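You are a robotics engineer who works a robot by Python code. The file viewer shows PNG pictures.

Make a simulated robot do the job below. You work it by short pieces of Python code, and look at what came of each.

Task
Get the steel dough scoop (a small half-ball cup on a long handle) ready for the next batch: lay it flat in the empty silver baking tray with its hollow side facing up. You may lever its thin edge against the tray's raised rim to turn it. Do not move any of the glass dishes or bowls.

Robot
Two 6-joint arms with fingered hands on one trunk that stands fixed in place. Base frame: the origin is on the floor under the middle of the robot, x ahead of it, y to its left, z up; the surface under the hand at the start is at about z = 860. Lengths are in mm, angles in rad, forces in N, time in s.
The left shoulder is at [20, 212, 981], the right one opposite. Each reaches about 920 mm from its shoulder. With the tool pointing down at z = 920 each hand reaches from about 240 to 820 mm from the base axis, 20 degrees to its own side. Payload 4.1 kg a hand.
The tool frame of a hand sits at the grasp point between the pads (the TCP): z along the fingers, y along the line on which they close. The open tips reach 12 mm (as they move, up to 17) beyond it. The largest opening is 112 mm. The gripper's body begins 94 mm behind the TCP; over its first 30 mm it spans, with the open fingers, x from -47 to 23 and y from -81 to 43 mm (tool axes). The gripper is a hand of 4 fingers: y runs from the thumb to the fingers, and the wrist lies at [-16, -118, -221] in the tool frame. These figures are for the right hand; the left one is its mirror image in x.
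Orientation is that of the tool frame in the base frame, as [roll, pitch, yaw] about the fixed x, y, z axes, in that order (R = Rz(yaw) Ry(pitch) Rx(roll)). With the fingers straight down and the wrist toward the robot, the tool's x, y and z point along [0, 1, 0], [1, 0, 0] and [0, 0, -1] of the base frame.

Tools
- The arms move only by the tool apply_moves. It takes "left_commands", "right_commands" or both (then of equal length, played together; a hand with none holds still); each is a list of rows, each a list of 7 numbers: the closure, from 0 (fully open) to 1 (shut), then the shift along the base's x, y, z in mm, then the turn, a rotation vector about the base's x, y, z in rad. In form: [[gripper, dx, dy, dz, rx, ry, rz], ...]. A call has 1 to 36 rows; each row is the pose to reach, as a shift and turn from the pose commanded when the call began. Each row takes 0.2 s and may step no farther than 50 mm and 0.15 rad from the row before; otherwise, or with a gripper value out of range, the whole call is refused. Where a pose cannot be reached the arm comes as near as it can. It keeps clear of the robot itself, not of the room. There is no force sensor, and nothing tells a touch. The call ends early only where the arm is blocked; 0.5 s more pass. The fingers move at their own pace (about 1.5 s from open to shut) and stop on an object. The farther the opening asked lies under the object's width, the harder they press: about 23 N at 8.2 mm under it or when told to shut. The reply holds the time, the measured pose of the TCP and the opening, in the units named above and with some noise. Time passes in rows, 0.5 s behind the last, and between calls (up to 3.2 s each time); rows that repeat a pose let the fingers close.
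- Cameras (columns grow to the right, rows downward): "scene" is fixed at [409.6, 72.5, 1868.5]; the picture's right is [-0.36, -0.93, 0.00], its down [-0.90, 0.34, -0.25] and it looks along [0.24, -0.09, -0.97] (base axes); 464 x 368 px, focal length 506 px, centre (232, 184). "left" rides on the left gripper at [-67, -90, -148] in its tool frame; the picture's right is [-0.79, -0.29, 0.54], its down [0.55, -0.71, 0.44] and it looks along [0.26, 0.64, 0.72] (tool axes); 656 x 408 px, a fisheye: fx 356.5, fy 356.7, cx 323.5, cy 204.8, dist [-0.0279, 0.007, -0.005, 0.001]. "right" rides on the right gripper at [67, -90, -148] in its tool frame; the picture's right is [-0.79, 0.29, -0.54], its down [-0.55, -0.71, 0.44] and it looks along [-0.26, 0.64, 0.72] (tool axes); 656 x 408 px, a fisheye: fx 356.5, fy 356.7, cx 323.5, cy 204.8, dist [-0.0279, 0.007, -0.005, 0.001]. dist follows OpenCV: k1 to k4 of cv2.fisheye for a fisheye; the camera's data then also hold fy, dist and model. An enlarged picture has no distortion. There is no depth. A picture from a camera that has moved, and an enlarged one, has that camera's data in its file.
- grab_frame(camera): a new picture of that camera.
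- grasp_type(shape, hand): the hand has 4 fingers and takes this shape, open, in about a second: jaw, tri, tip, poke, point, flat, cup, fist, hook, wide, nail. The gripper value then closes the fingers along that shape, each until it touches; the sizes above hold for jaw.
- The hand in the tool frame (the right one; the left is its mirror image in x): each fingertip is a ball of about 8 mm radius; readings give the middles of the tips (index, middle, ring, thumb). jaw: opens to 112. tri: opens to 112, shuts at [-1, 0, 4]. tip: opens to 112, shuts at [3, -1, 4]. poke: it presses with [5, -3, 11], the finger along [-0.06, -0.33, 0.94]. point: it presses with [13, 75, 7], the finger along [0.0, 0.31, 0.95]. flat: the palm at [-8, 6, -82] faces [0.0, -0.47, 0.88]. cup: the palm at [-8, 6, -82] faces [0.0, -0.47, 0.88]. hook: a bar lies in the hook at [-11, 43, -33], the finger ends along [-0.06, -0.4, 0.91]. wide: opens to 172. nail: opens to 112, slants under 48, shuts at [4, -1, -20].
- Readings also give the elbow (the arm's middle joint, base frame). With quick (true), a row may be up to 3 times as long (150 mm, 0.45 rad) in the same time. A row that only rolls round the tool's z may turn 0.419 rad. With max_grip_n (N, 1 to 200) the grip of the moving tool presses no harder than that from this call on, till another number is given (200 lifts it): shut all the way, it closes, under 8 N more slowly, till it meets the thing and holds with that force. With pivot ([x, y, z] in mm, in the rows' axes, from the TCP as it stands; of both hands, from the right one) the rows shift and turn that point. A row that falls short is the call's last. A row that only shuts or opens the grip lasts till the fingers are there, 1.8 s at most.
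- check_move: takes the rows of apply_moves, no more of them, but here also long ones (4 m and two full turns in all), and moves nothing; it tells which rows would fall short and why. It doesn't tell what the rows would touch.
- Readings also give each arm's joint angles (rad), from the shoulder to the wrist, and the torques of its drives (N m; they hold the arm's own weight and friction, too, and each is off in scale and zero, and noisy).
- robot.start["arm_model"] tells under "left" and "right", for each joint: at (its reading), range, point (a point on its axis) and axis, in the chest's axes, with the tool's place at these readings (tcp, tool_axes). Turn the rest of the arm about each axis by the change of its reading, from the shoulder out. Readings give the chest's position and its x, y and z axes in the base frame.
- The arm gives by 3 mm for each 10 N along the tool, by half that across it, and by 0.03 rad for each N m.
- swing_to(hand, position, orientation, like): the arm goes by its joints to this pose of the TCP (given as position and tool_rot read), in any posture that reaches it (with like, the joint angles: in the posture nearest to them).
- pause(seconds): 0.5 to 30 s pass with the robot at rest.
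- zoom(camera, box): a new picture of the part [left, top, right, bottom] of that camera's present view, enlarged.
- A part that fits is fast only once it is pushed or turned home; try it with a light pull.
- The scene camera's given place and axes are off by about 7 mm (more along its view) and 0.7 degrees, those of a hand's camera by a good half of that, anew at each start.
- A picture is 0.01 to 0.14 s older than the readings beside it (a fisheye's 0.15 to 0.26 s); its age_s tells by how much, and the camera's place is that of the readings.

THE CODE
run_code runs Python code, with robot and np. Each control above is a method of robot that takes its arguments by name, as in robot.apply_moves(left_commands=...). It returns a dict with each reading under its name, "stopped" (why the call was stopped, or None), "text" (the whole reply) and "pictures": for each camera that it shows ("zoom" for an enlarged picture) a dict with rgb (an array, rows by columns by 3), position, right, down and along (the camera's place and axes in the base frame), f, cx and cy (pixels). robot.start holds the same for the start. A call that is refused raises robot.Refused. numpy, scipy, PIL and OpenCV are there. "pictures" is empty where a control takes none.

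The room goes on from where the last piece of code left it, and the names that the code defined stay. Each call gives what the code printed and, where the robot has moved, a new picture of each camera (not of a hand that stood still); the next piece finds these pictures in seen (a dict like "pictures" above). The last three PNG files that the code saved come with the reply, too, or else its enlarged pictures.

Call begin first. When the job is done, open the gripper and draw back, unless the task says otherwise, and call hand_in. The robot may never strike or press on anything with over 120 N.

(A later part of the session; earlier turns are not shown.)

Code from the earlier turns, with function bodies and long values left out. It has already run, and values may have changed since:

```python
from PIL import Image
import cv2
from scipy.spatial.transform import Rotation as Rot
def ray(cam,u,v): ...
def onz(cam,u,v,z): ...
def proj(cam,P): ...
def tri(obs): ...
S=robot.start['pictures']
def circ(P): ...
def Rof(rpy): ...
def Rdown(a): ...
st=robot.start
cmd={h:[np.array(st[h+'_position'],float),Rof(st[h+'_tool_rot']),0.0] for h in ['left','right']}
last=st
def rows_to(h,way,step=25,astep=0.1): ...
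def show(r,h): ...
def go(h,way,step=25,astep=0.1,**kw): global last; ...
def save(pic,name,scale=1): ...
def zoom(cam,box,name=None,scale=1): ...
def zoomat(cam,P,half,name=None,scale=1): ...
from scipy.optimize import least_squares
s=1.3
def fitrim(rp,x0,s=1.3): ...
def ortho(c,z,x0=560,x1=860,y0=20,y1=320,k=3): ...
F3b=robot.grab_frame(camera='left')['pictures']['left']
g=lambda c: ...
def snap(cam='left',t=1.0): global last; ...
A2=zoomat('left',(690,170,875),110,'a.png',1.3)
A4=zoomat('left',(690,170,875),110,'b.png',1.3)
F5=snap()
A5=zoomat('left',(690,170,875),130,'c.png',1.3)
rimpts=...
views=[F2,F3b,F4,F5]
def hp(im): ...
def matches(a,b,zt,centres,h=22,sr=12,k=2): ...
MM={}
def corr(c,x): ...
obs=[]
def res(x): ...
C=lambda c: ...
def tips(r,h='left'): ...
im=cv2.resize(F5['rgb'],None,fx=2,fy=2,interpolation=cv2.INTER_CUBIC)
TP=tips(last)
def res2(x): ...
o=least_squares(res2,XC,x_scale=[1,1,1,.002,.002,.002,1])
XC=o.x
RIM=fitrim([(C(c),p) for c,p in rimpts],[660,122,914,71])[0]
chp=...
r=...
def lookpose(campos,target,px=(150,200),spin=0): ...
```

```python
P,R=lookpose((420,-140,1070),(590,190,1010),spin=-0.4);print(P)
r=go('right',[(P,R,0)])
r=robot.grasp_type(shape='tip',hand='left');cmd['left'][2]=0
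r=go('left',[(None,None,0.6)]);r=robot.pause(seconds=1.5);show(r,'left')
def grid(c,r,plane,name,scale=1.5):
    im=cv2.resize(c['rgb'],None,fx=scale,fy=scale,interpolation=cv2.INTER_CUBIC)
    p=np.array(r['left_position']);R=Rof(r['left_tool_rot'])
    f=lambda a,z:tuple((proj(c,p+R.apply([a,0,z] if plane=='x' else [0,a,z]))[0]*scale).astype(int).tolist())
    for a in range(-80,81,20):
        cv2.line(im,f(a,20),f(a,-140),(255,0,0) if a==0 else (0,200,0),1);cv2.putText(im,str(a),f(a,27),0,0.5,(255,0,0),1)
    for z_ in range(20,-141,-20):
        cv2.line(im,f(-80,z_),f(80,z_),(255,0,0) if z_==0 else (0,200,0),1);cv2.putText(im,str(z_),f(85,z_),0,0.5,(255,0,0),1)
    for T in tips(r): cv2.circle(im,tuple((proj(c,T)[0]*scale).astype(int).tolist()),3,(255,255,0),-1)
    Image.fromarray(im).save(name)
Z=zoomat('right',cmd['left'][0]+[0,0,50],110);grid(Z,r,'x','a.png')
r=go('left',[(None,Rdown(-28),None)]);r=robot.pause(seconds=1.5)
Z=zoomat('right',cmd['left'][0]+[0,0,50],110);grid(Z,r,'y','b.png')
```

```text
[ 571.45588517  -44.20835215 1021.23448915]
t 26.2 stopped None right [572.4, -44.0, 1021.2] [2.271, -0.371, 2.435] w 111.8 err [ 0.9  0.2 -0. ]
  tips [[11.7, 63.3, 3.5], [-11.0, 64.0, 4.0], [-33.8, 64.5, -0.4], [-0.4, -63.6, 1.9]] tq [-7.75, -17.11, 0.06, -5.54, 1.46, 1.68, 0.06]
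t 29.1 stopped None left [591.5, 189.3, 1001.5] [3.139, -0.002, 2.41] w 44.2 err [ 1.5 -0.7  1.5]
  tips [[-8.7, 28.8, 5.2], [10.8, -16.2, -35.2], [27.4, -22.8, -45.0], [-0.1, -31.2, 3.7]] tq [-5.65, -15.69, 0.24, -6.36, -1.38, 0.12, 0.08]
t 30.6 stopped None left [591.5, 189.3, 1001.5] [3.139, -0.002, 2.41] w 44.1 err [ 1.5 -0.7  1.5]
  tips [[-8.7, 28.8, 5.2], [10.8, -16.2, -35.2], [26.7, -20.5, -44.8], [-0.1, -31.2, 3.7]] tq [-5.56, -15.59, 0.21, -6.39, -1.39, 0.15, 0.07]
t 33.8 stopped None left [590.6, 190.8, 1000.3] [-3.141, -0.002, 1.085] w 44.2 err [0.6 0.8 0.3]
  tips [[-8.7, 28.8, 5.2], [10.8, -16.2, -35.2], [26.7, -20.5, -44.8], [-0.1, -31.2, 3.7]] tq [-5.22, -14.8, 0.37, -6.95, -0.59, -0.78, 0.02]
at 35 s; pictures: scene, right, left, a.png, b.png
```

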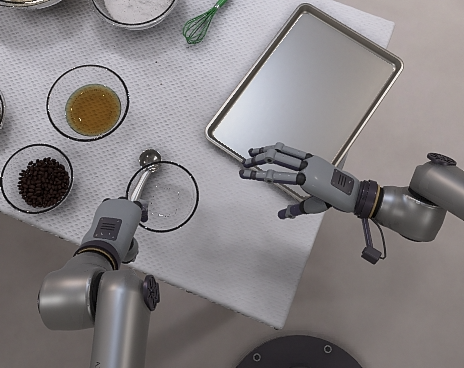

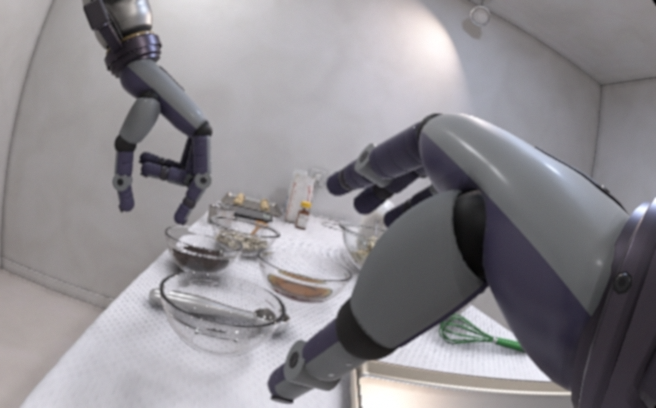

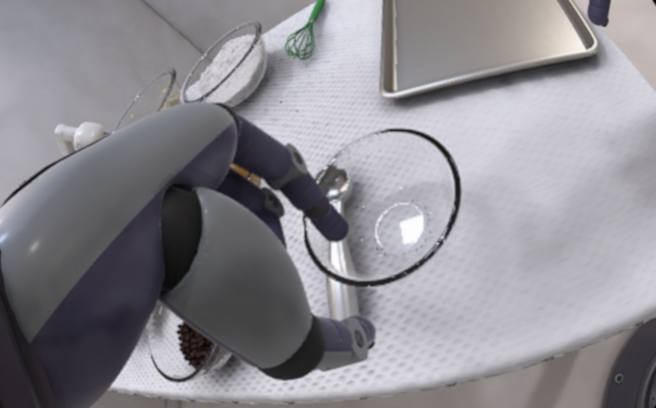

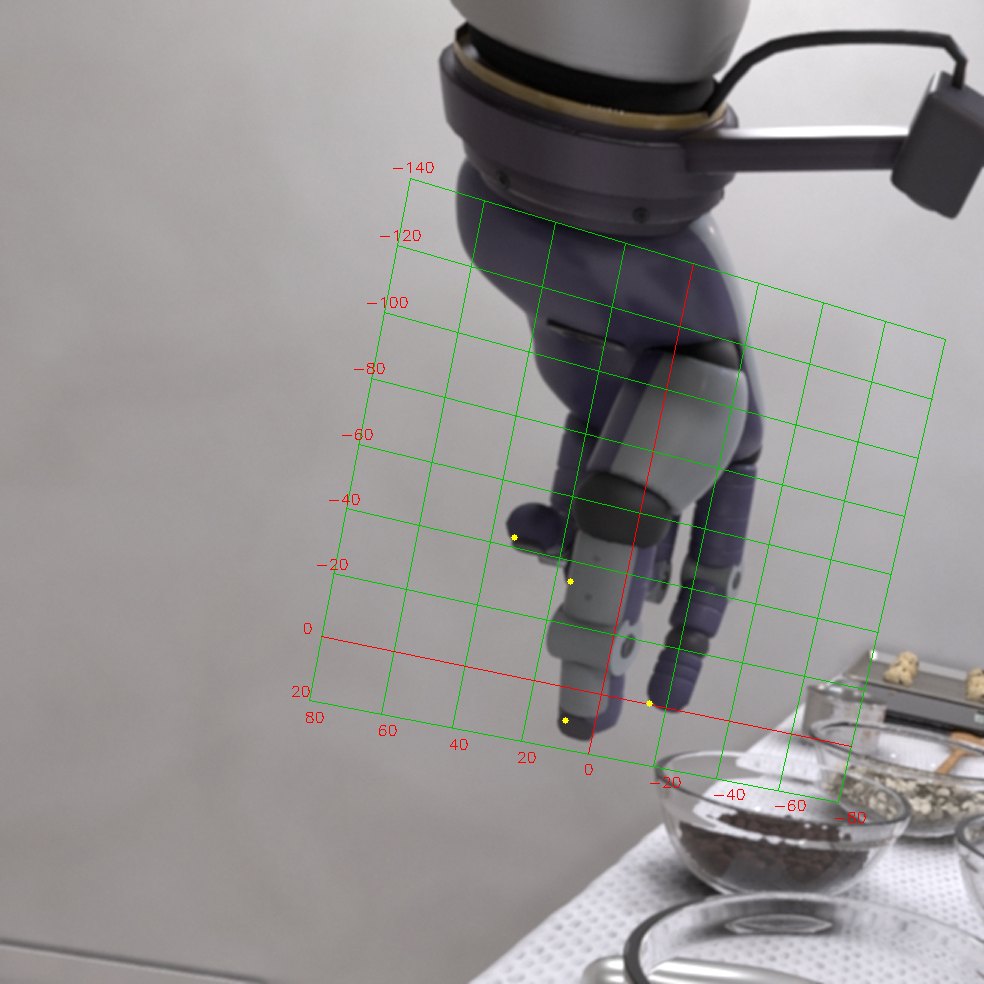

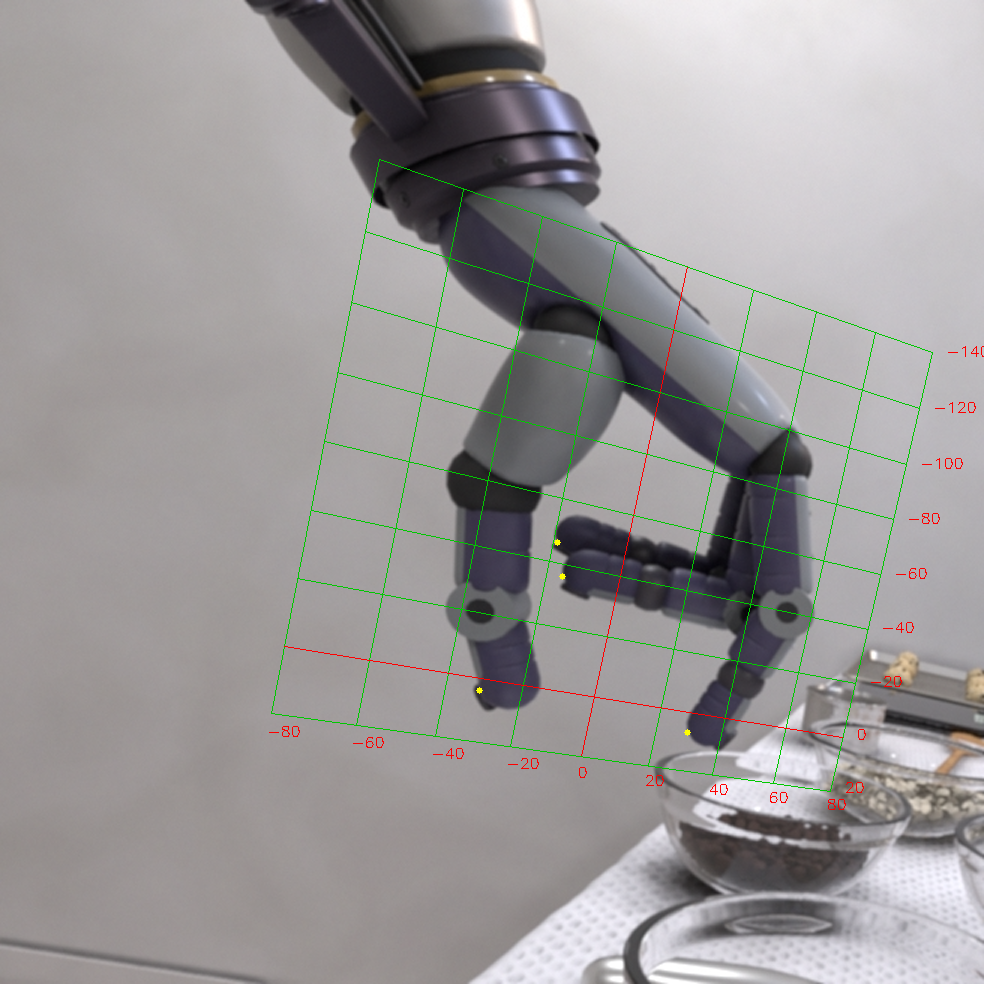

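```python
a=np.radians(46);n_=np.array([np.cos(a),np.sin(a),0]);d_=np.array([np.sin(a),-np.cos(a),0]);B0=np.array([637.5,235.3,0])
def SP(s_,p_,z_): return B0+s_*d_+p_*n_+[0,0,z_]
Rg=Rot.from_rotvec(-np.radians(20)*n_)*Rdown(46)
print(Rg.as_matrix().T.round(2))
r=robot.grasp_type(shape='tri',hand='left');cmd['left'][2]=0
G=SP(9,0,874);zt=Rg.apply([0,0,1])
r=go('left',[(None,Rdown(10),0.6),(G-zt*110,Rg,0.6),(G-zt*55,Rg,0.6)],step=15)
F6=snap();show(last,'left');print(tips(last).round(1))
Z=zoomat('right',SP(10,0,900),55,'a.png',1.3)
A6=zoomat('left',SP(10,0,880),110,'b.png',1.3)
```

```text
[[-0.68  0.65 -0.34]
 [ 0.69  0.72 -0.  ]
 [ 0.25 -0.24 -0.94]]
t 40.5 stopped None left [631.6, 240.7, 927.2] [-3.139, 0.351, 2.372] w 44.8 err [ 1.2 -1.4  1.5]
  tips [[-8.7, 29.8, 3.7], [10.3, 29.7, 5.1], [26.7, -20.5, -44.8], [0.5, -31.9, 2.6]] tq [-5.23, -15.91, 0.29, -5.69, -0.8, 0.13, 0.08]
t 41.5 stopped None left [631.6, 241.0, 927.2] [-3.139, 0.351, 2.372] w 44.8 err [ 1.2 -1.1  1.5]
  tips [[-8.7, 29.8, 3.7], [10.3, 29.7, 5.1], [26.7, -20.5, -44.8], [0.5, -31.9, 2.6]] tq [-5.72, -16.16, 0.36, -6.09, -0.71, 0.26, 0.04]
[[659.1 255.8 926.6]
 [646.6 267.8 918.8]
 [588.3 254.5 960.1]
 [609.7 217.8 924.7]]
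at 42 s; pictures: scene, left, a.png, b.png
```

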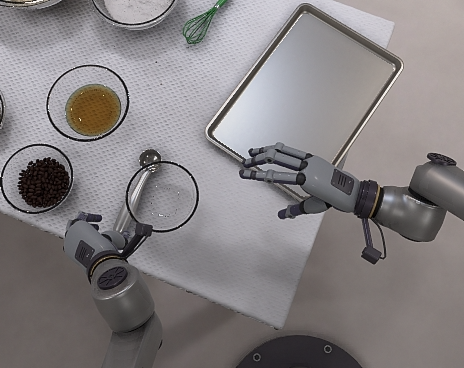

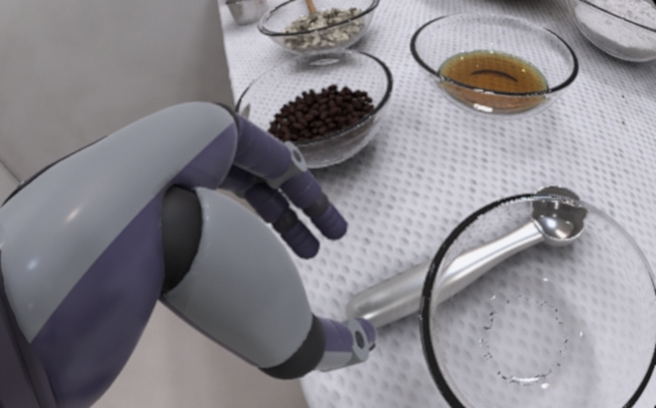

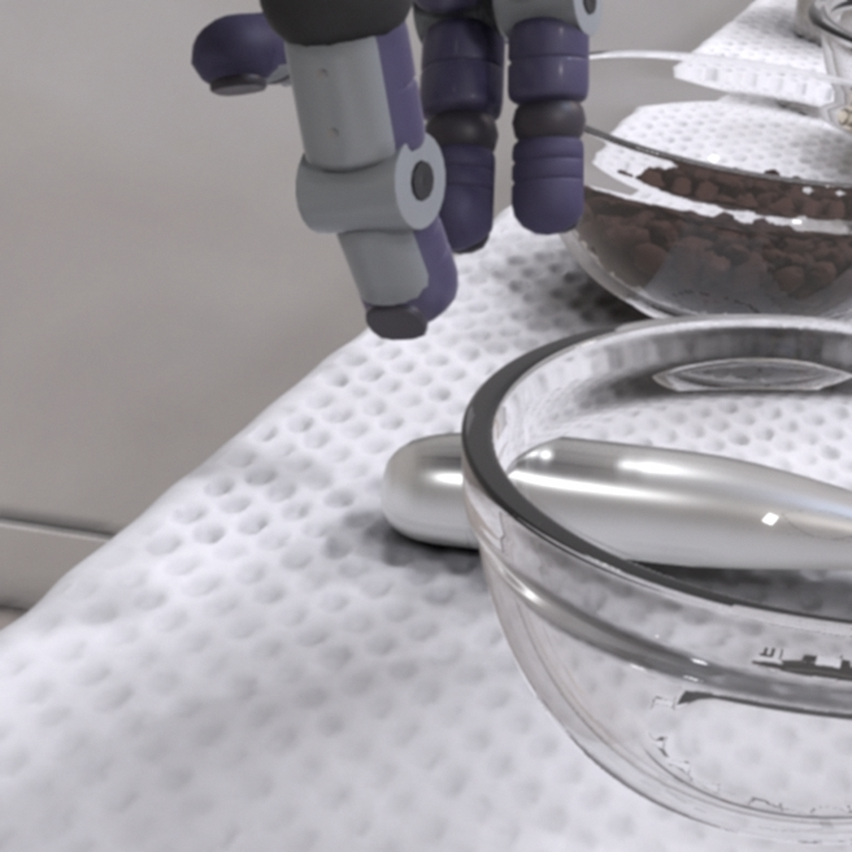

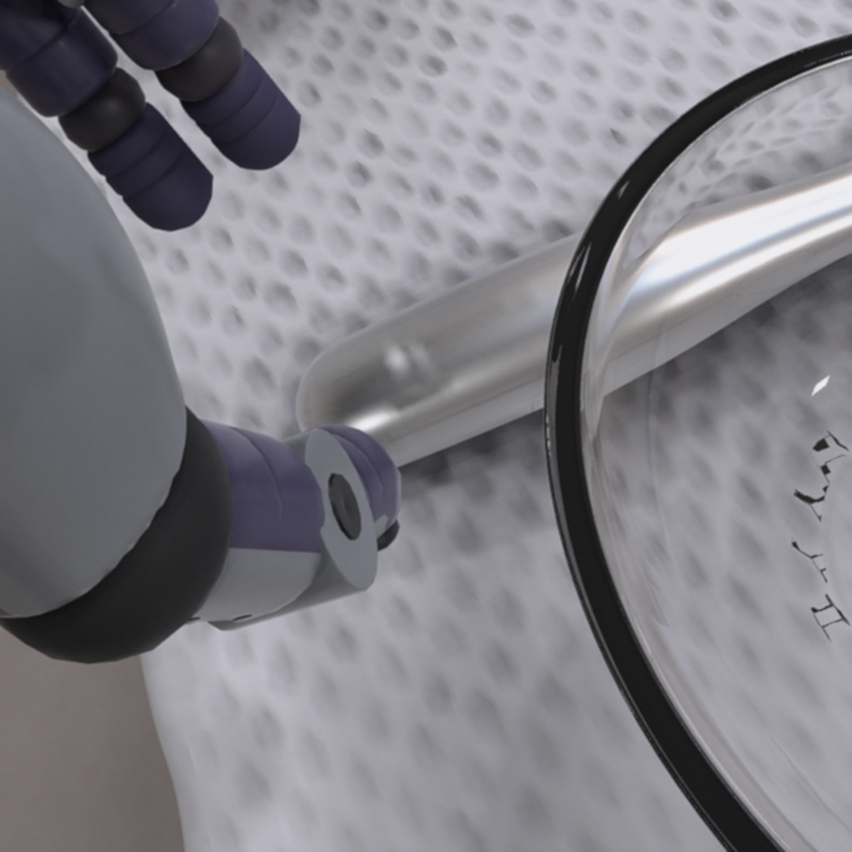

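```python
def overlay(c,name,scale=2,extra=()):
    im=cv2.resize(c['rgb'],None,fx=scale,fy=scale,interpolation=cv2.INTER_CUBIC)
    t=np.linspace(0,2*np.pi,90)
    P=[np.c_[RIM[0]+RIM[3]*np.cos(t),RIM[1]+RIM[3]*np.sin(t),np.full(90,RIM[2])],np.array([SP(s_,0,868) for s_ in range(0,160,10)]),tips(last),*extra]
    for Q,col in zip(P,[(255,0,0),(0,200,0),(255,255,0),(0,0,255),(255,0,255)]):
        for u,v in proj(c,Q): cv2.circle(im,(int(u*scale),int(v*scale)),2,col,-1)
    Image.fromarray(im).save(name)
r=go('left',[(G-zt*20,Rg,0.6)],step=7)
F6=snap();show(last,'left');print(tips(last).round(1))
Z=zoomat('right',SP(10,0,890),55,'a.png',1.3)
overlay(C(F6),'b.png')
```

```text
t 43.0 stopped None left [638.7, 233.4, 892.7] [-3.139, 0.351, 2.372] w 44.8 err [-0.4 -0.4 -0.1]
  tips [[-8.7, 29.8, 3.7], [10.3, 29.7, 5.1], [26.7, -20.5, -44.8], [0.5, -31.9, 2.6]] tq [-5.45, -17.52, 0.21, -5.63, -0.7, 0.3, 0.1]
t 44.0 stopped None left [638.6, 233.6, 892.9] [-3.139, 0.351, 2.372] w 44.8 err [-0.5 -0.2  0.1]
  tips [[-8.7, 29.8, 3.7], [10.3, 29.7, 5.1], [26.7, -20.5, -44.8], [0.5, -31.9, 2.6]] tq [-5.95, -17.07, 0.4, -5.74, -0.65, 0.37, 0.03]
[[666.1 248.4 892.3]
 [653.6 260.4 884.5]
 [595.3 247.1 925.8]
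 [616.7 210.4 890.4]]
at 44 s; pictures: scene, left, a.png, b.png
```

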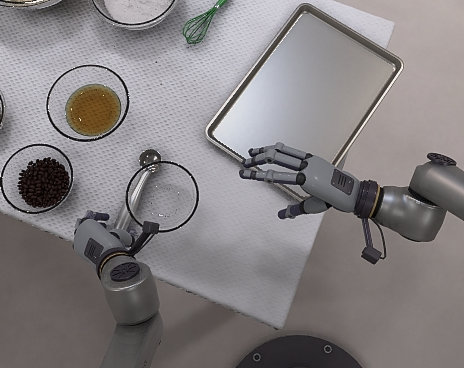

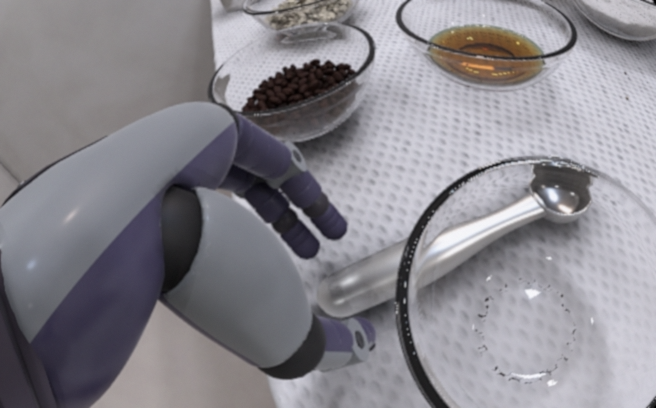

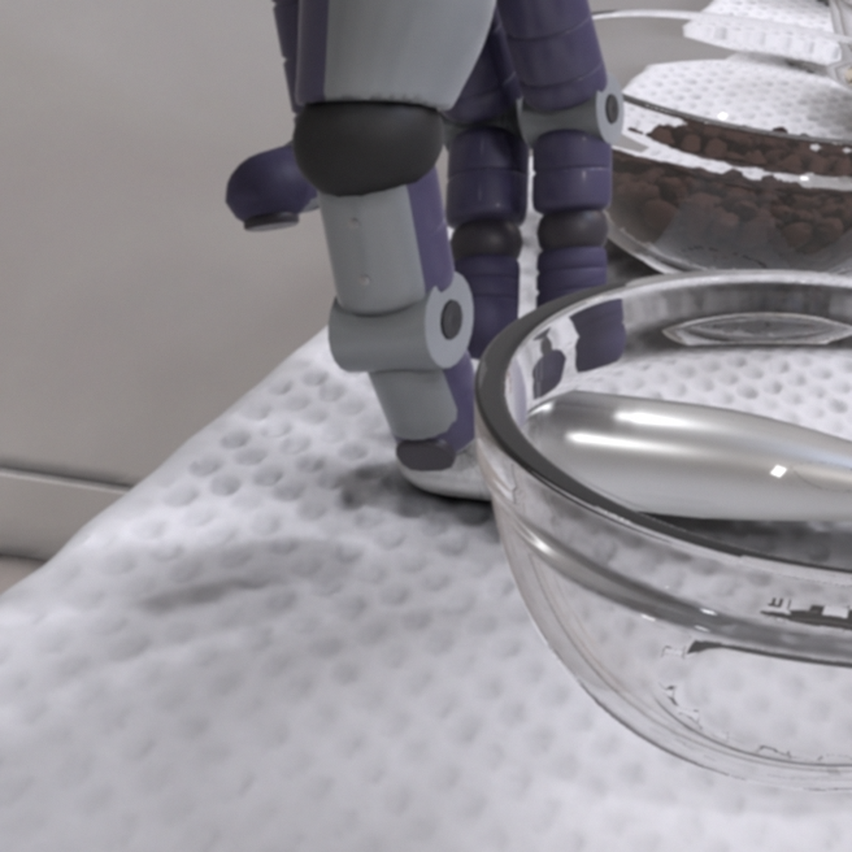

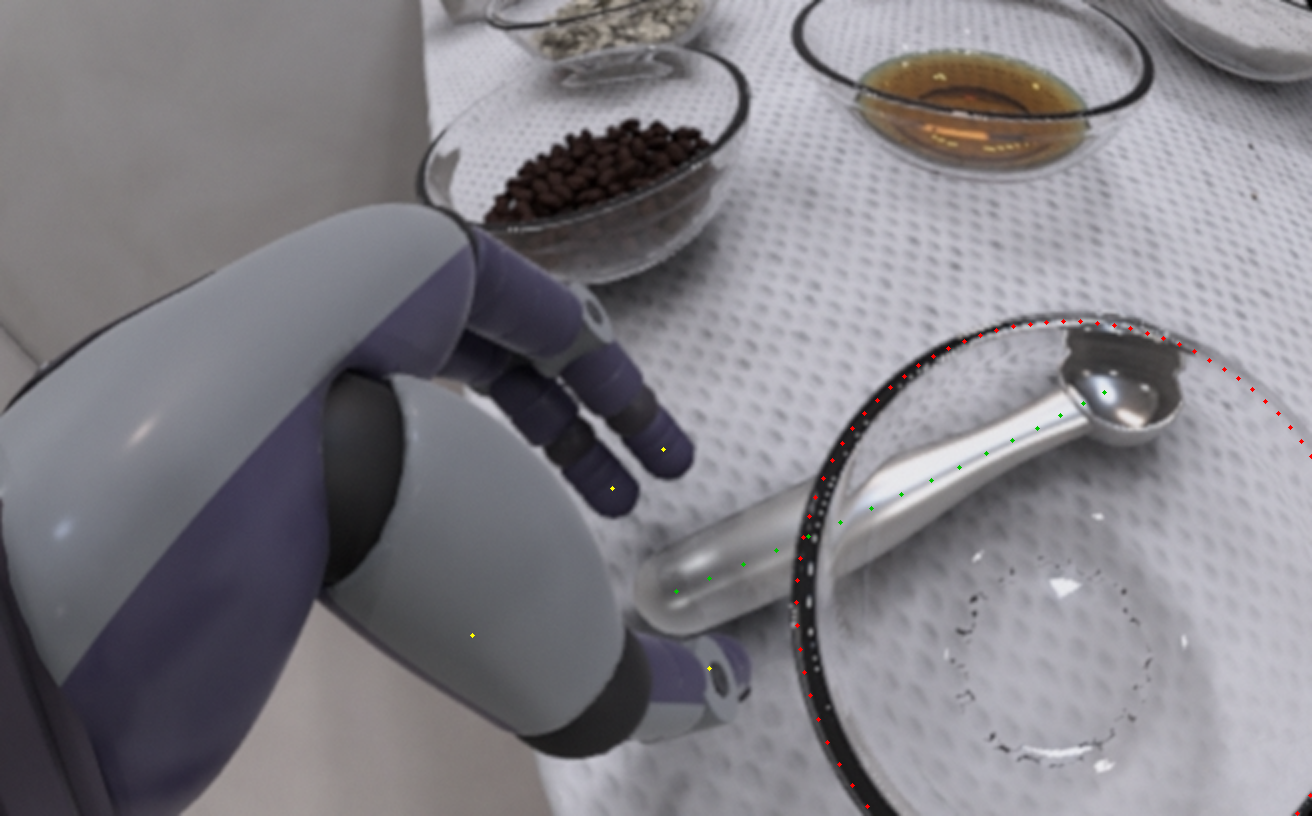

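```python
r=go('left',[(G,Rg,0.6)],step=5)
F6=snap();show(last,'left');print(tips(last).round(1))
Z=zoomat('right',SP(10,0,890),55,'a.png',1.3)
A6=zoomat('left',SP(20,0,875),110,'b.png',1.3)
```

```text
t 45.2 stopped None left [643.9, 229.3, 877.7] [3.137, 0.35, 2.373] w 45.0 err [-0.1  0.3  3.7]
  tips [[-8.7, 29.8, 3.7], [10.5, 27.4, 3.4], [26.7, -20.5, -44.8], [0.5, -31.9, 2.6]] tq [-5.42, -13.94, 0.29, -3.57, -0.36, 0.01, 0.05]
t 46.2 stopped None left [643.6, 229.0, 877.7] [3.136, 0.348, 2.371] w 45.0 err [-0.4 -0.   3.7]
  tips [[-8.7, 29.8, 3.7], [10.7, 28.8, 3.4], [26.7, -20.5, -44.8], [0.5, -31.9, 2.6]] tq [-5.07, -14.02, 0.03, -3.63, -0.2, 0.07, 0.0]
[[671.1 243.9 877.3]
 [657.2 255.9 871. ]
 [600.2 242.2 910.6]
 [621.7 205.8 874.9]]
at 46 s; pictures: scene, left, a.png, b.png
```

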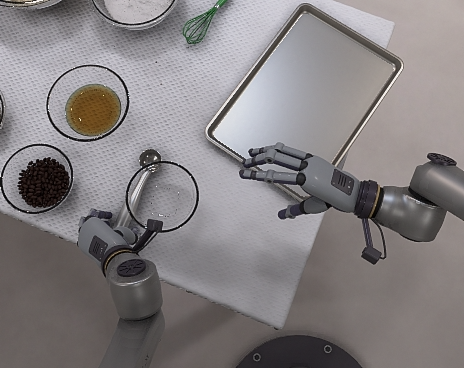

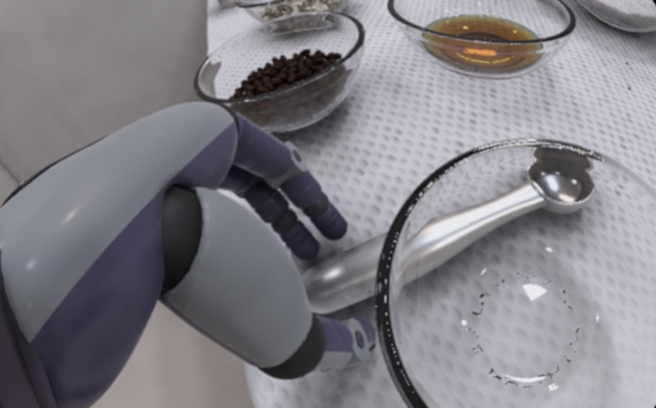

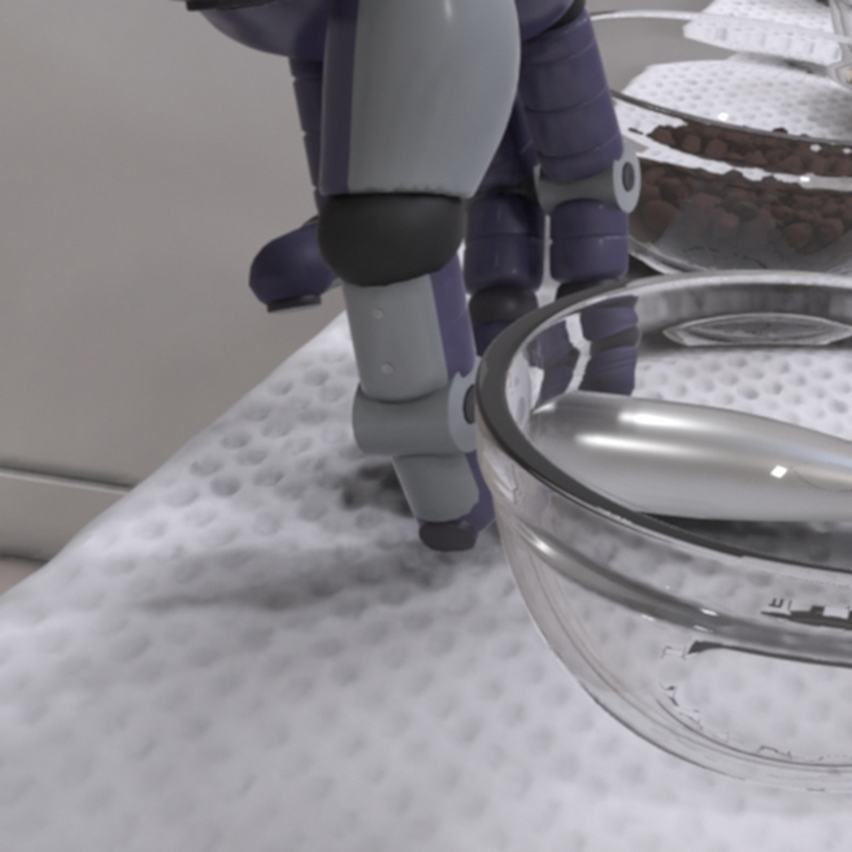

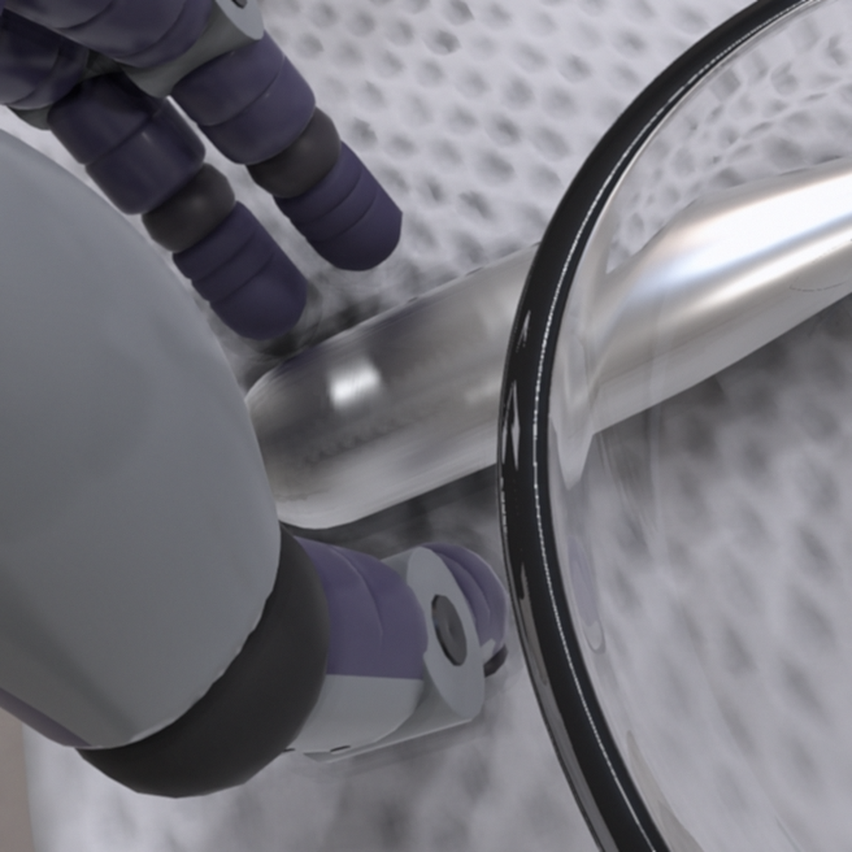

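```python
G=SP(9,3,878)
r=go('left',[(G,Rg,0.6),(G,Rg,0.6)],step=5)
r=go('left',[(None,None,0.68),(None,None,0.76),(None,None,1.0),(None,None,1.0)],max_grip_n=14)
F6=snap();show(last,'left');print(tips(last).round(1))
Z=zoomat('right',SP(10,0,890),55,'a.png',1.3)
A6=zoomat('left',SP(20,0,875),110,'b.png',1.3)
```

```text
t 46.8 stopped None left [645.7, 230.5, 878.4] [3.137, 0.35, 2.369] w 45.2 err [-0.4 -0.7  0.4]
  tips [[-8.7, 29.8, 3.7], [10.8, 32.1, 5.0], [26.7, -20.5, -44.8], [0.5, -31.9, 2.6]] tq [-5.04, -16.23, 0.23, -5.14, -0.34, 0.28, -0.01]
t 48.4 stopped None left [644.5, 231.3, 879.7] [3.141, 0.351, 2.374] w 25.3 err [-1.6  0.1  1.7]
  tips [[-7.9, 20.4, 3.7], [10.8, 20.3, 4.0], [27.9, -24.3, -63.5], [-0.9, -15.8, 1.2]] tq [-6.34, -16.01, 0.26, -4.24, -0.43, 0.0, -0.03]
t 49.4 stopped None left [644.4, 231.2, 879.8] [3.141, 0.351, 2.374] w 24.4 err [-1.7 -0.   1.8]
  tips [[-7.9, 20.4, 3.7], [10.8, 20.3, 4.0], [27.9, -24.3, -63.5], [-0.9, -15.8, 1.2]] tq [-6.08, -15.76, 0.32, -4.48, -0.52, 0.0, 0.0]
[[664.8 239.8 879.1]
 [652.2 251.9 872.3]
 [592.9 247.  929.8]
 [634.3 219.  879. ]]
at 49 s; pictures: scene, left, a.png, b.png
```

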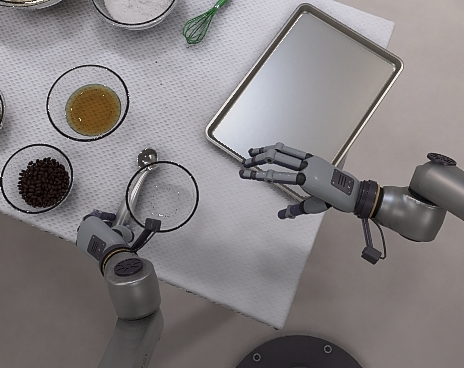

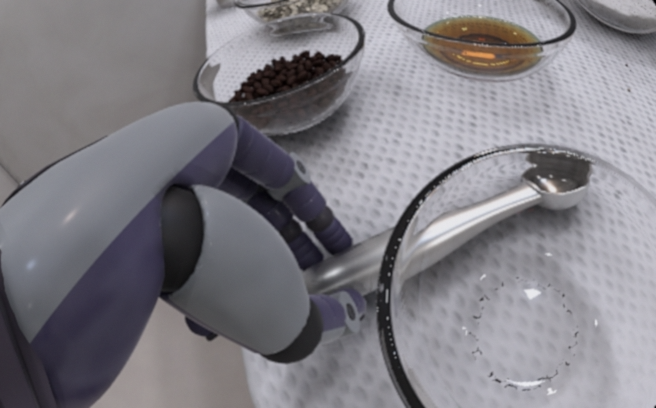

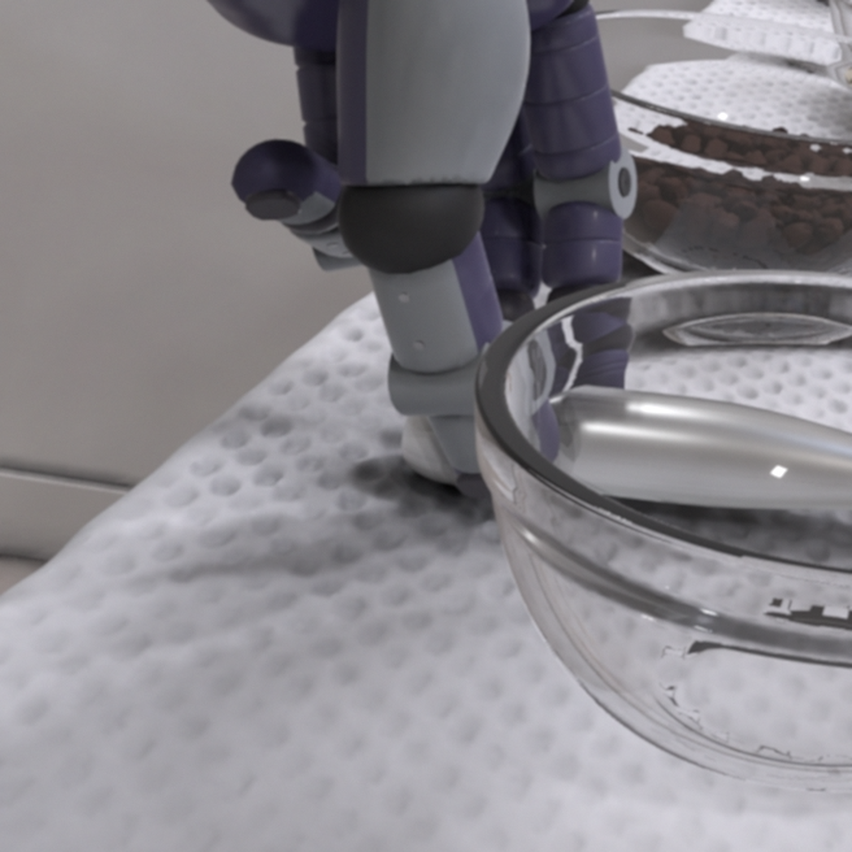

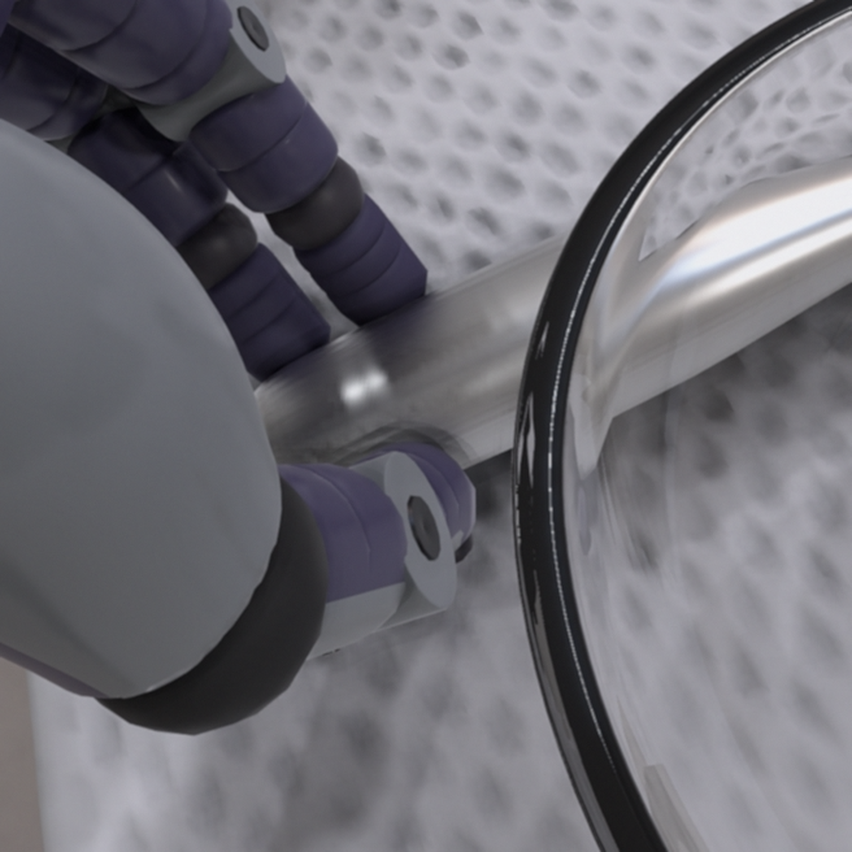

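```python
r=go('left',[(SP(7,5,880),Rg,1),(SP(4,24,881),Rg,1)],step=3)
F6=snap();show(last,'left');print(tips(last).round(1))
Z=zoomat('right',SP(60,20,890),70,'a.png',1.3)
A6=zoomat('left',SP(100,20,875),130,'b.png',1.3)
```

```text
t 51.6 stopped None left [656.8, 250.2, 879.8] [-3.14, 0.351, 2.37] w 23.5 err [-0.2  0.4 -1.2]
  tips [[-8.6, 17.9, 4.3], [11.0, 19.8, 3.8], [27.9, -24.3, -63.5], [-0.4, -16.3, 1.9]] tq [-5.15, -16.75, 0.26, -5.64, -0.38, 0.37, 0.01]
t 52.6 stopped None left [656.7, 250.1, 879.8] [-3.14, 0.351, 2.37] w 23.5 err [-0.3  0.3 -1.2]
  tips [[-8.6, 17.9, 4.3], [11.0, 19.8, 3.8], [27.9, -24.3, -63.5], [-0.4, -16.3, 1.9]] tq [-5.5, -16.7, 0.29, -4.99, -0.45, 0.4, 0.02]
[[676.  256.3 878.7]
 [664.  270.6 872.4]
 [605.4 266.3 929.9]
 [646.1 237.7 878.2]]
at 53 s; pictures: scene, left, a.png, b.png
```

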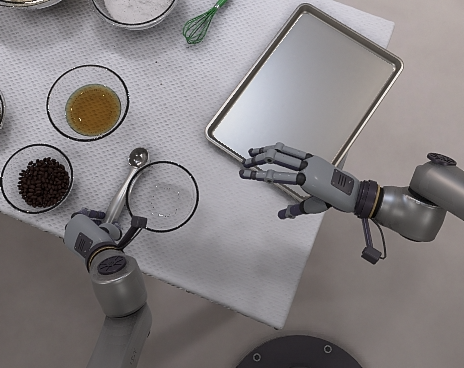

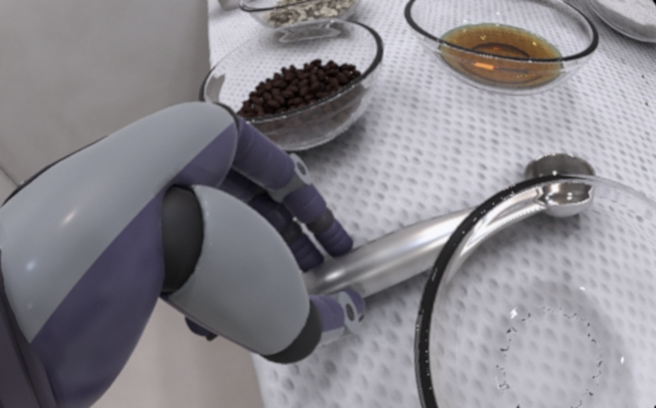

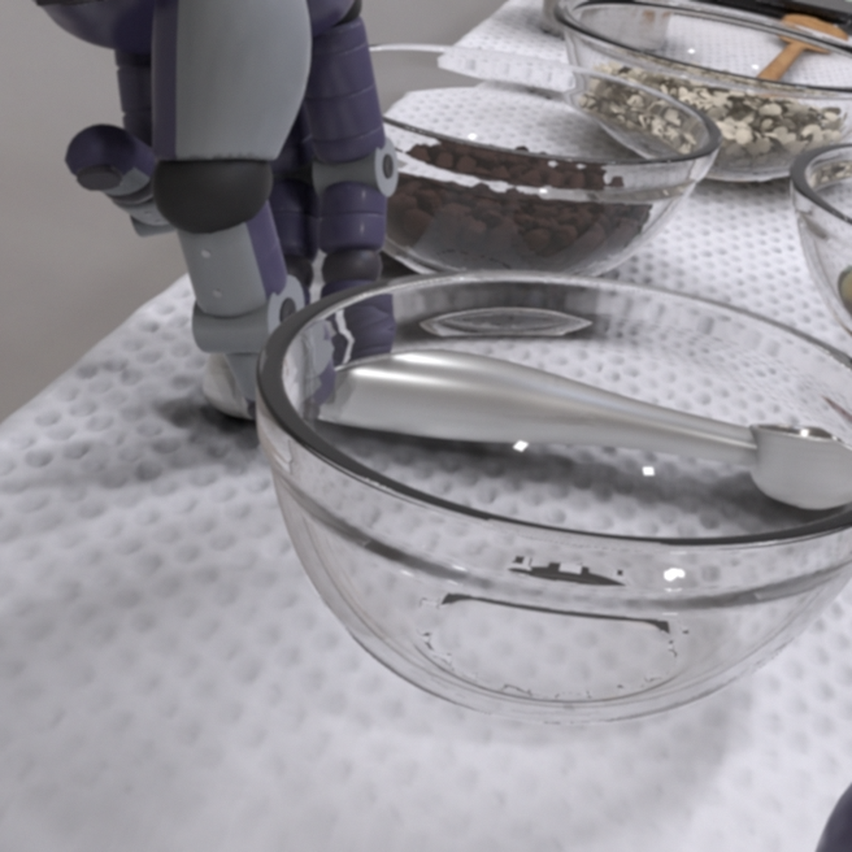

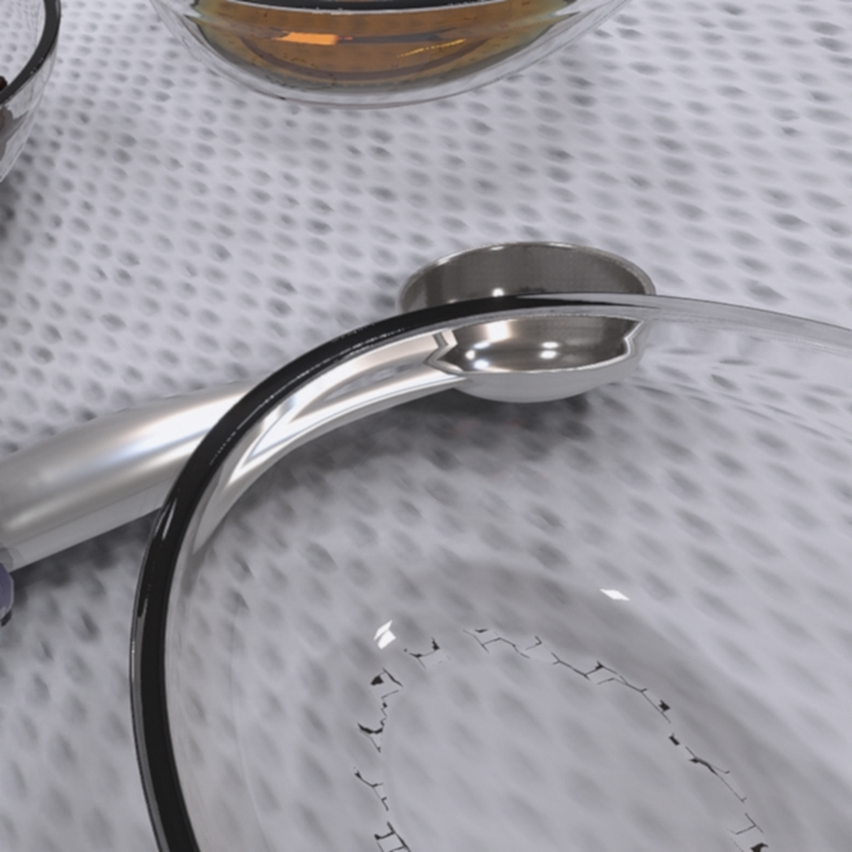

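```python
r=go('left',[(SP(-8,40,881),Rg,1),(SP(-30,43,881),Rg,1),(SP(-54,43,881),Rg,1)],step=4)
F6=snap();show(last,'left');print(tips(last).round(1))
Z=zoomat('right',SP(20,40,885),60,'a.png',1.3)
A6=zoomat('left',SP(60,42,875),110,'b.png',1.3)
Zs=zoom('scene',[60,130,210,260],'c.png',2)
```

```text
t 56.2 stopped None left [628.4, 303.9, 881.9] [3.141, 0.355, 2.372] w 21.8 err [-0.1  0.2  0.9]
  tips [[-8.4, 18.8, 3.5], [11.0, 19.8, 3.8], [27.9, -24.3, -63.5], [-0.9, -16.2, 3.2]] tq [-4.44, -16.27, 0.37, -4.71, -0.29, 0.49, -0.07]
t 57.2 stopped None left [628.3, 303.8, 882.0] [3.141, 0.353, 2.372] w 22.0 err [-0.2  0.1  1. ]
  tips [[-8.4, 18.8, 3.5], [11.0, 19.8, 3.8], [27.9, -24.3, -63.5], [-0.9, -16.2, 3.2]] tq [-4.57, -15.7, 0.43, -4.38, -0.27, 0.51, -0.05]
[[647.9 311.  881.6]
 [635.6 324.3 874.6]
 [576.8 319.8 931.9]
 [618.4 290.8 879.3]]
at 57 s; pictures: scene, left, a.png, b.png, c.png
```

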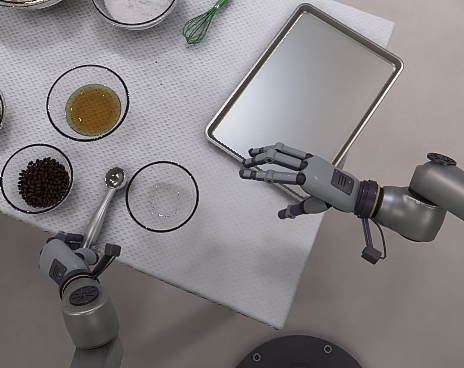

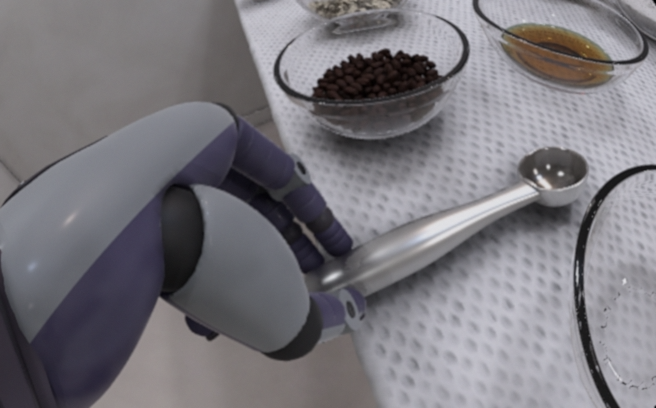

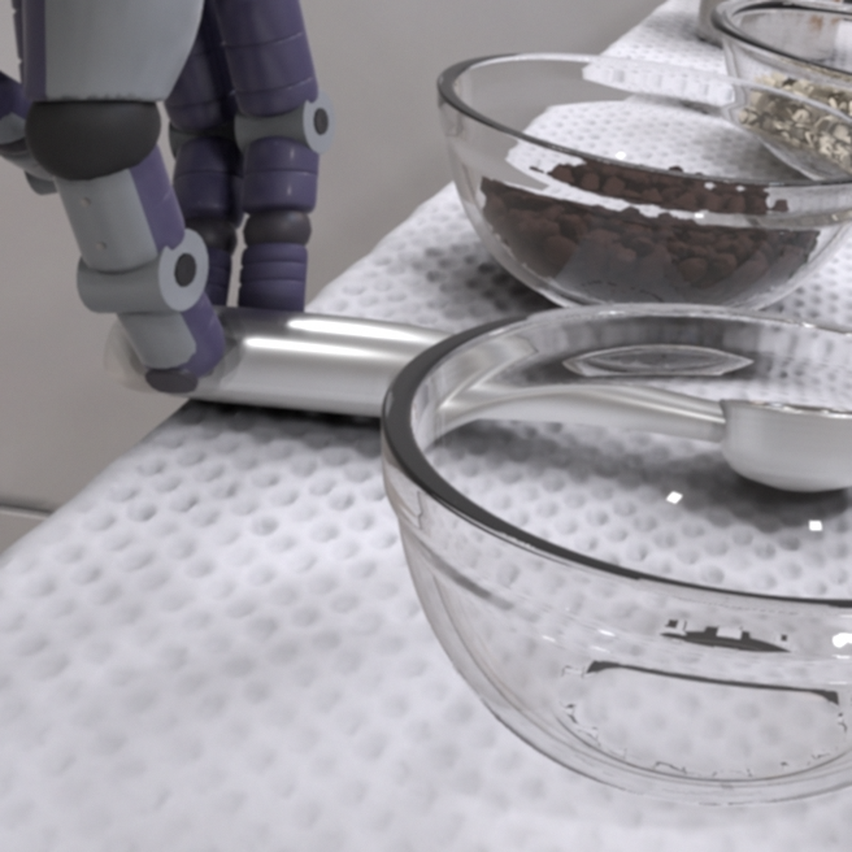

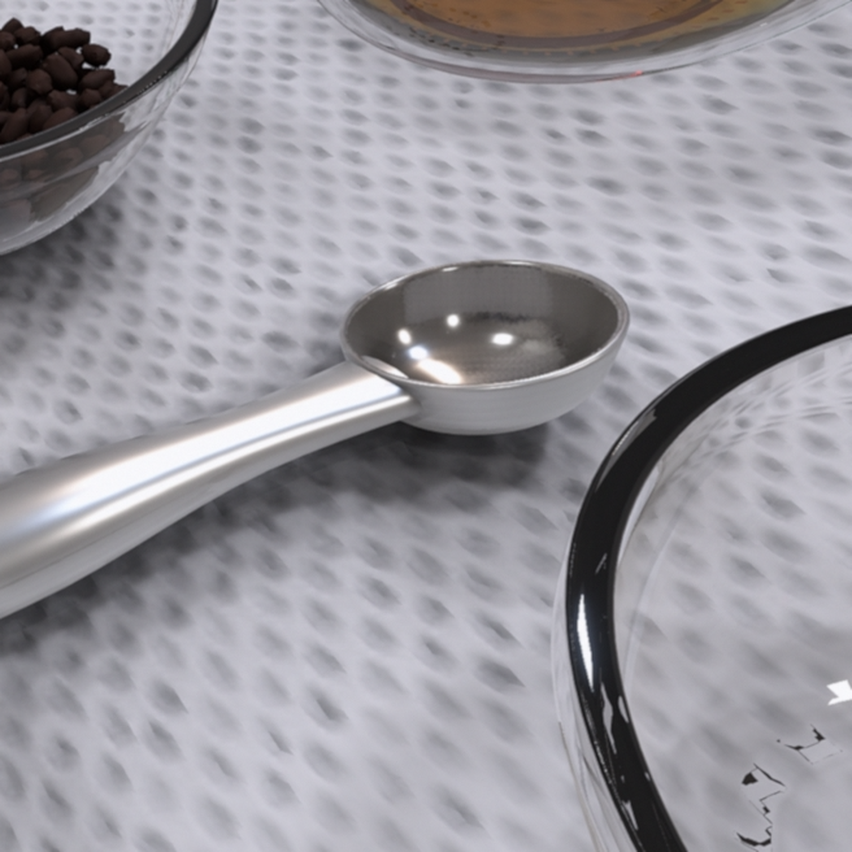

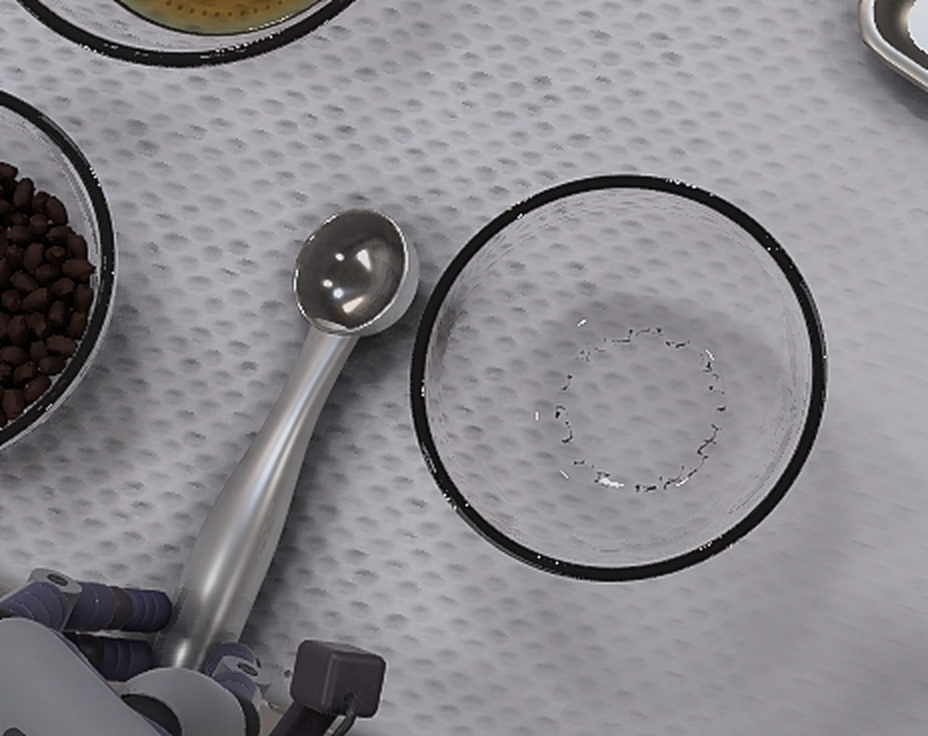

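```python
r=go('left',[(SP(-54,43,880),Rg,1),(None,None,0.78),(None,None,0.72),(None,None,0.68),(None,None,0.64)],step=4)
F6=snap(t=2);show(last,'left');print(tips(last).round(1))
Z=zoomat('right',SP(20,40,885),60,'a.png',1.3)
A6=zoomat('left',SP(60,42,875),110,'b.png',1.3)
Zs=zoom('scene',[60,130,210,260],'c.png',2)
```

```text
t 59.3 stopped None left [629.2, 302.7, 878.9] [-3.141, 0.353, 2.373] w 41.1 err [ 0.7 -1.  -1.1]
  tips [[-8.6, 28.0, 4.0], [11.0, 28.8, 4.7], [27.2, -22.4, -45.7], [0.3, -28.1, 3.9]] tq [-5.76, -17.36, 0.26, -5.63, -0.47, 0.39, 0.01]
t 61.3 stopped None left [629.2, 302.7, 878.9] [-3.141, 0.353, 2.373] w 41.1 err [ 0.7 -1.  -1.1]
  tips [[-8.6, 28.0, 4.0], [11.0, 28.8, 4.7], [27.2, -22.4, -45.7], [0.3, -28.1, 3.9]] tq [-5.58, -17.41, 0.32, -5.67, -0.5, 0.4, 0.0]
[[655.5 316.3 878.1]
 [643.  329.4 870.7]
 [583.9 315.3 912.4]
 [610.4 281.8 875.2]]
at 61 s; pictures: scene, left, a.png, b.png, c.png
```

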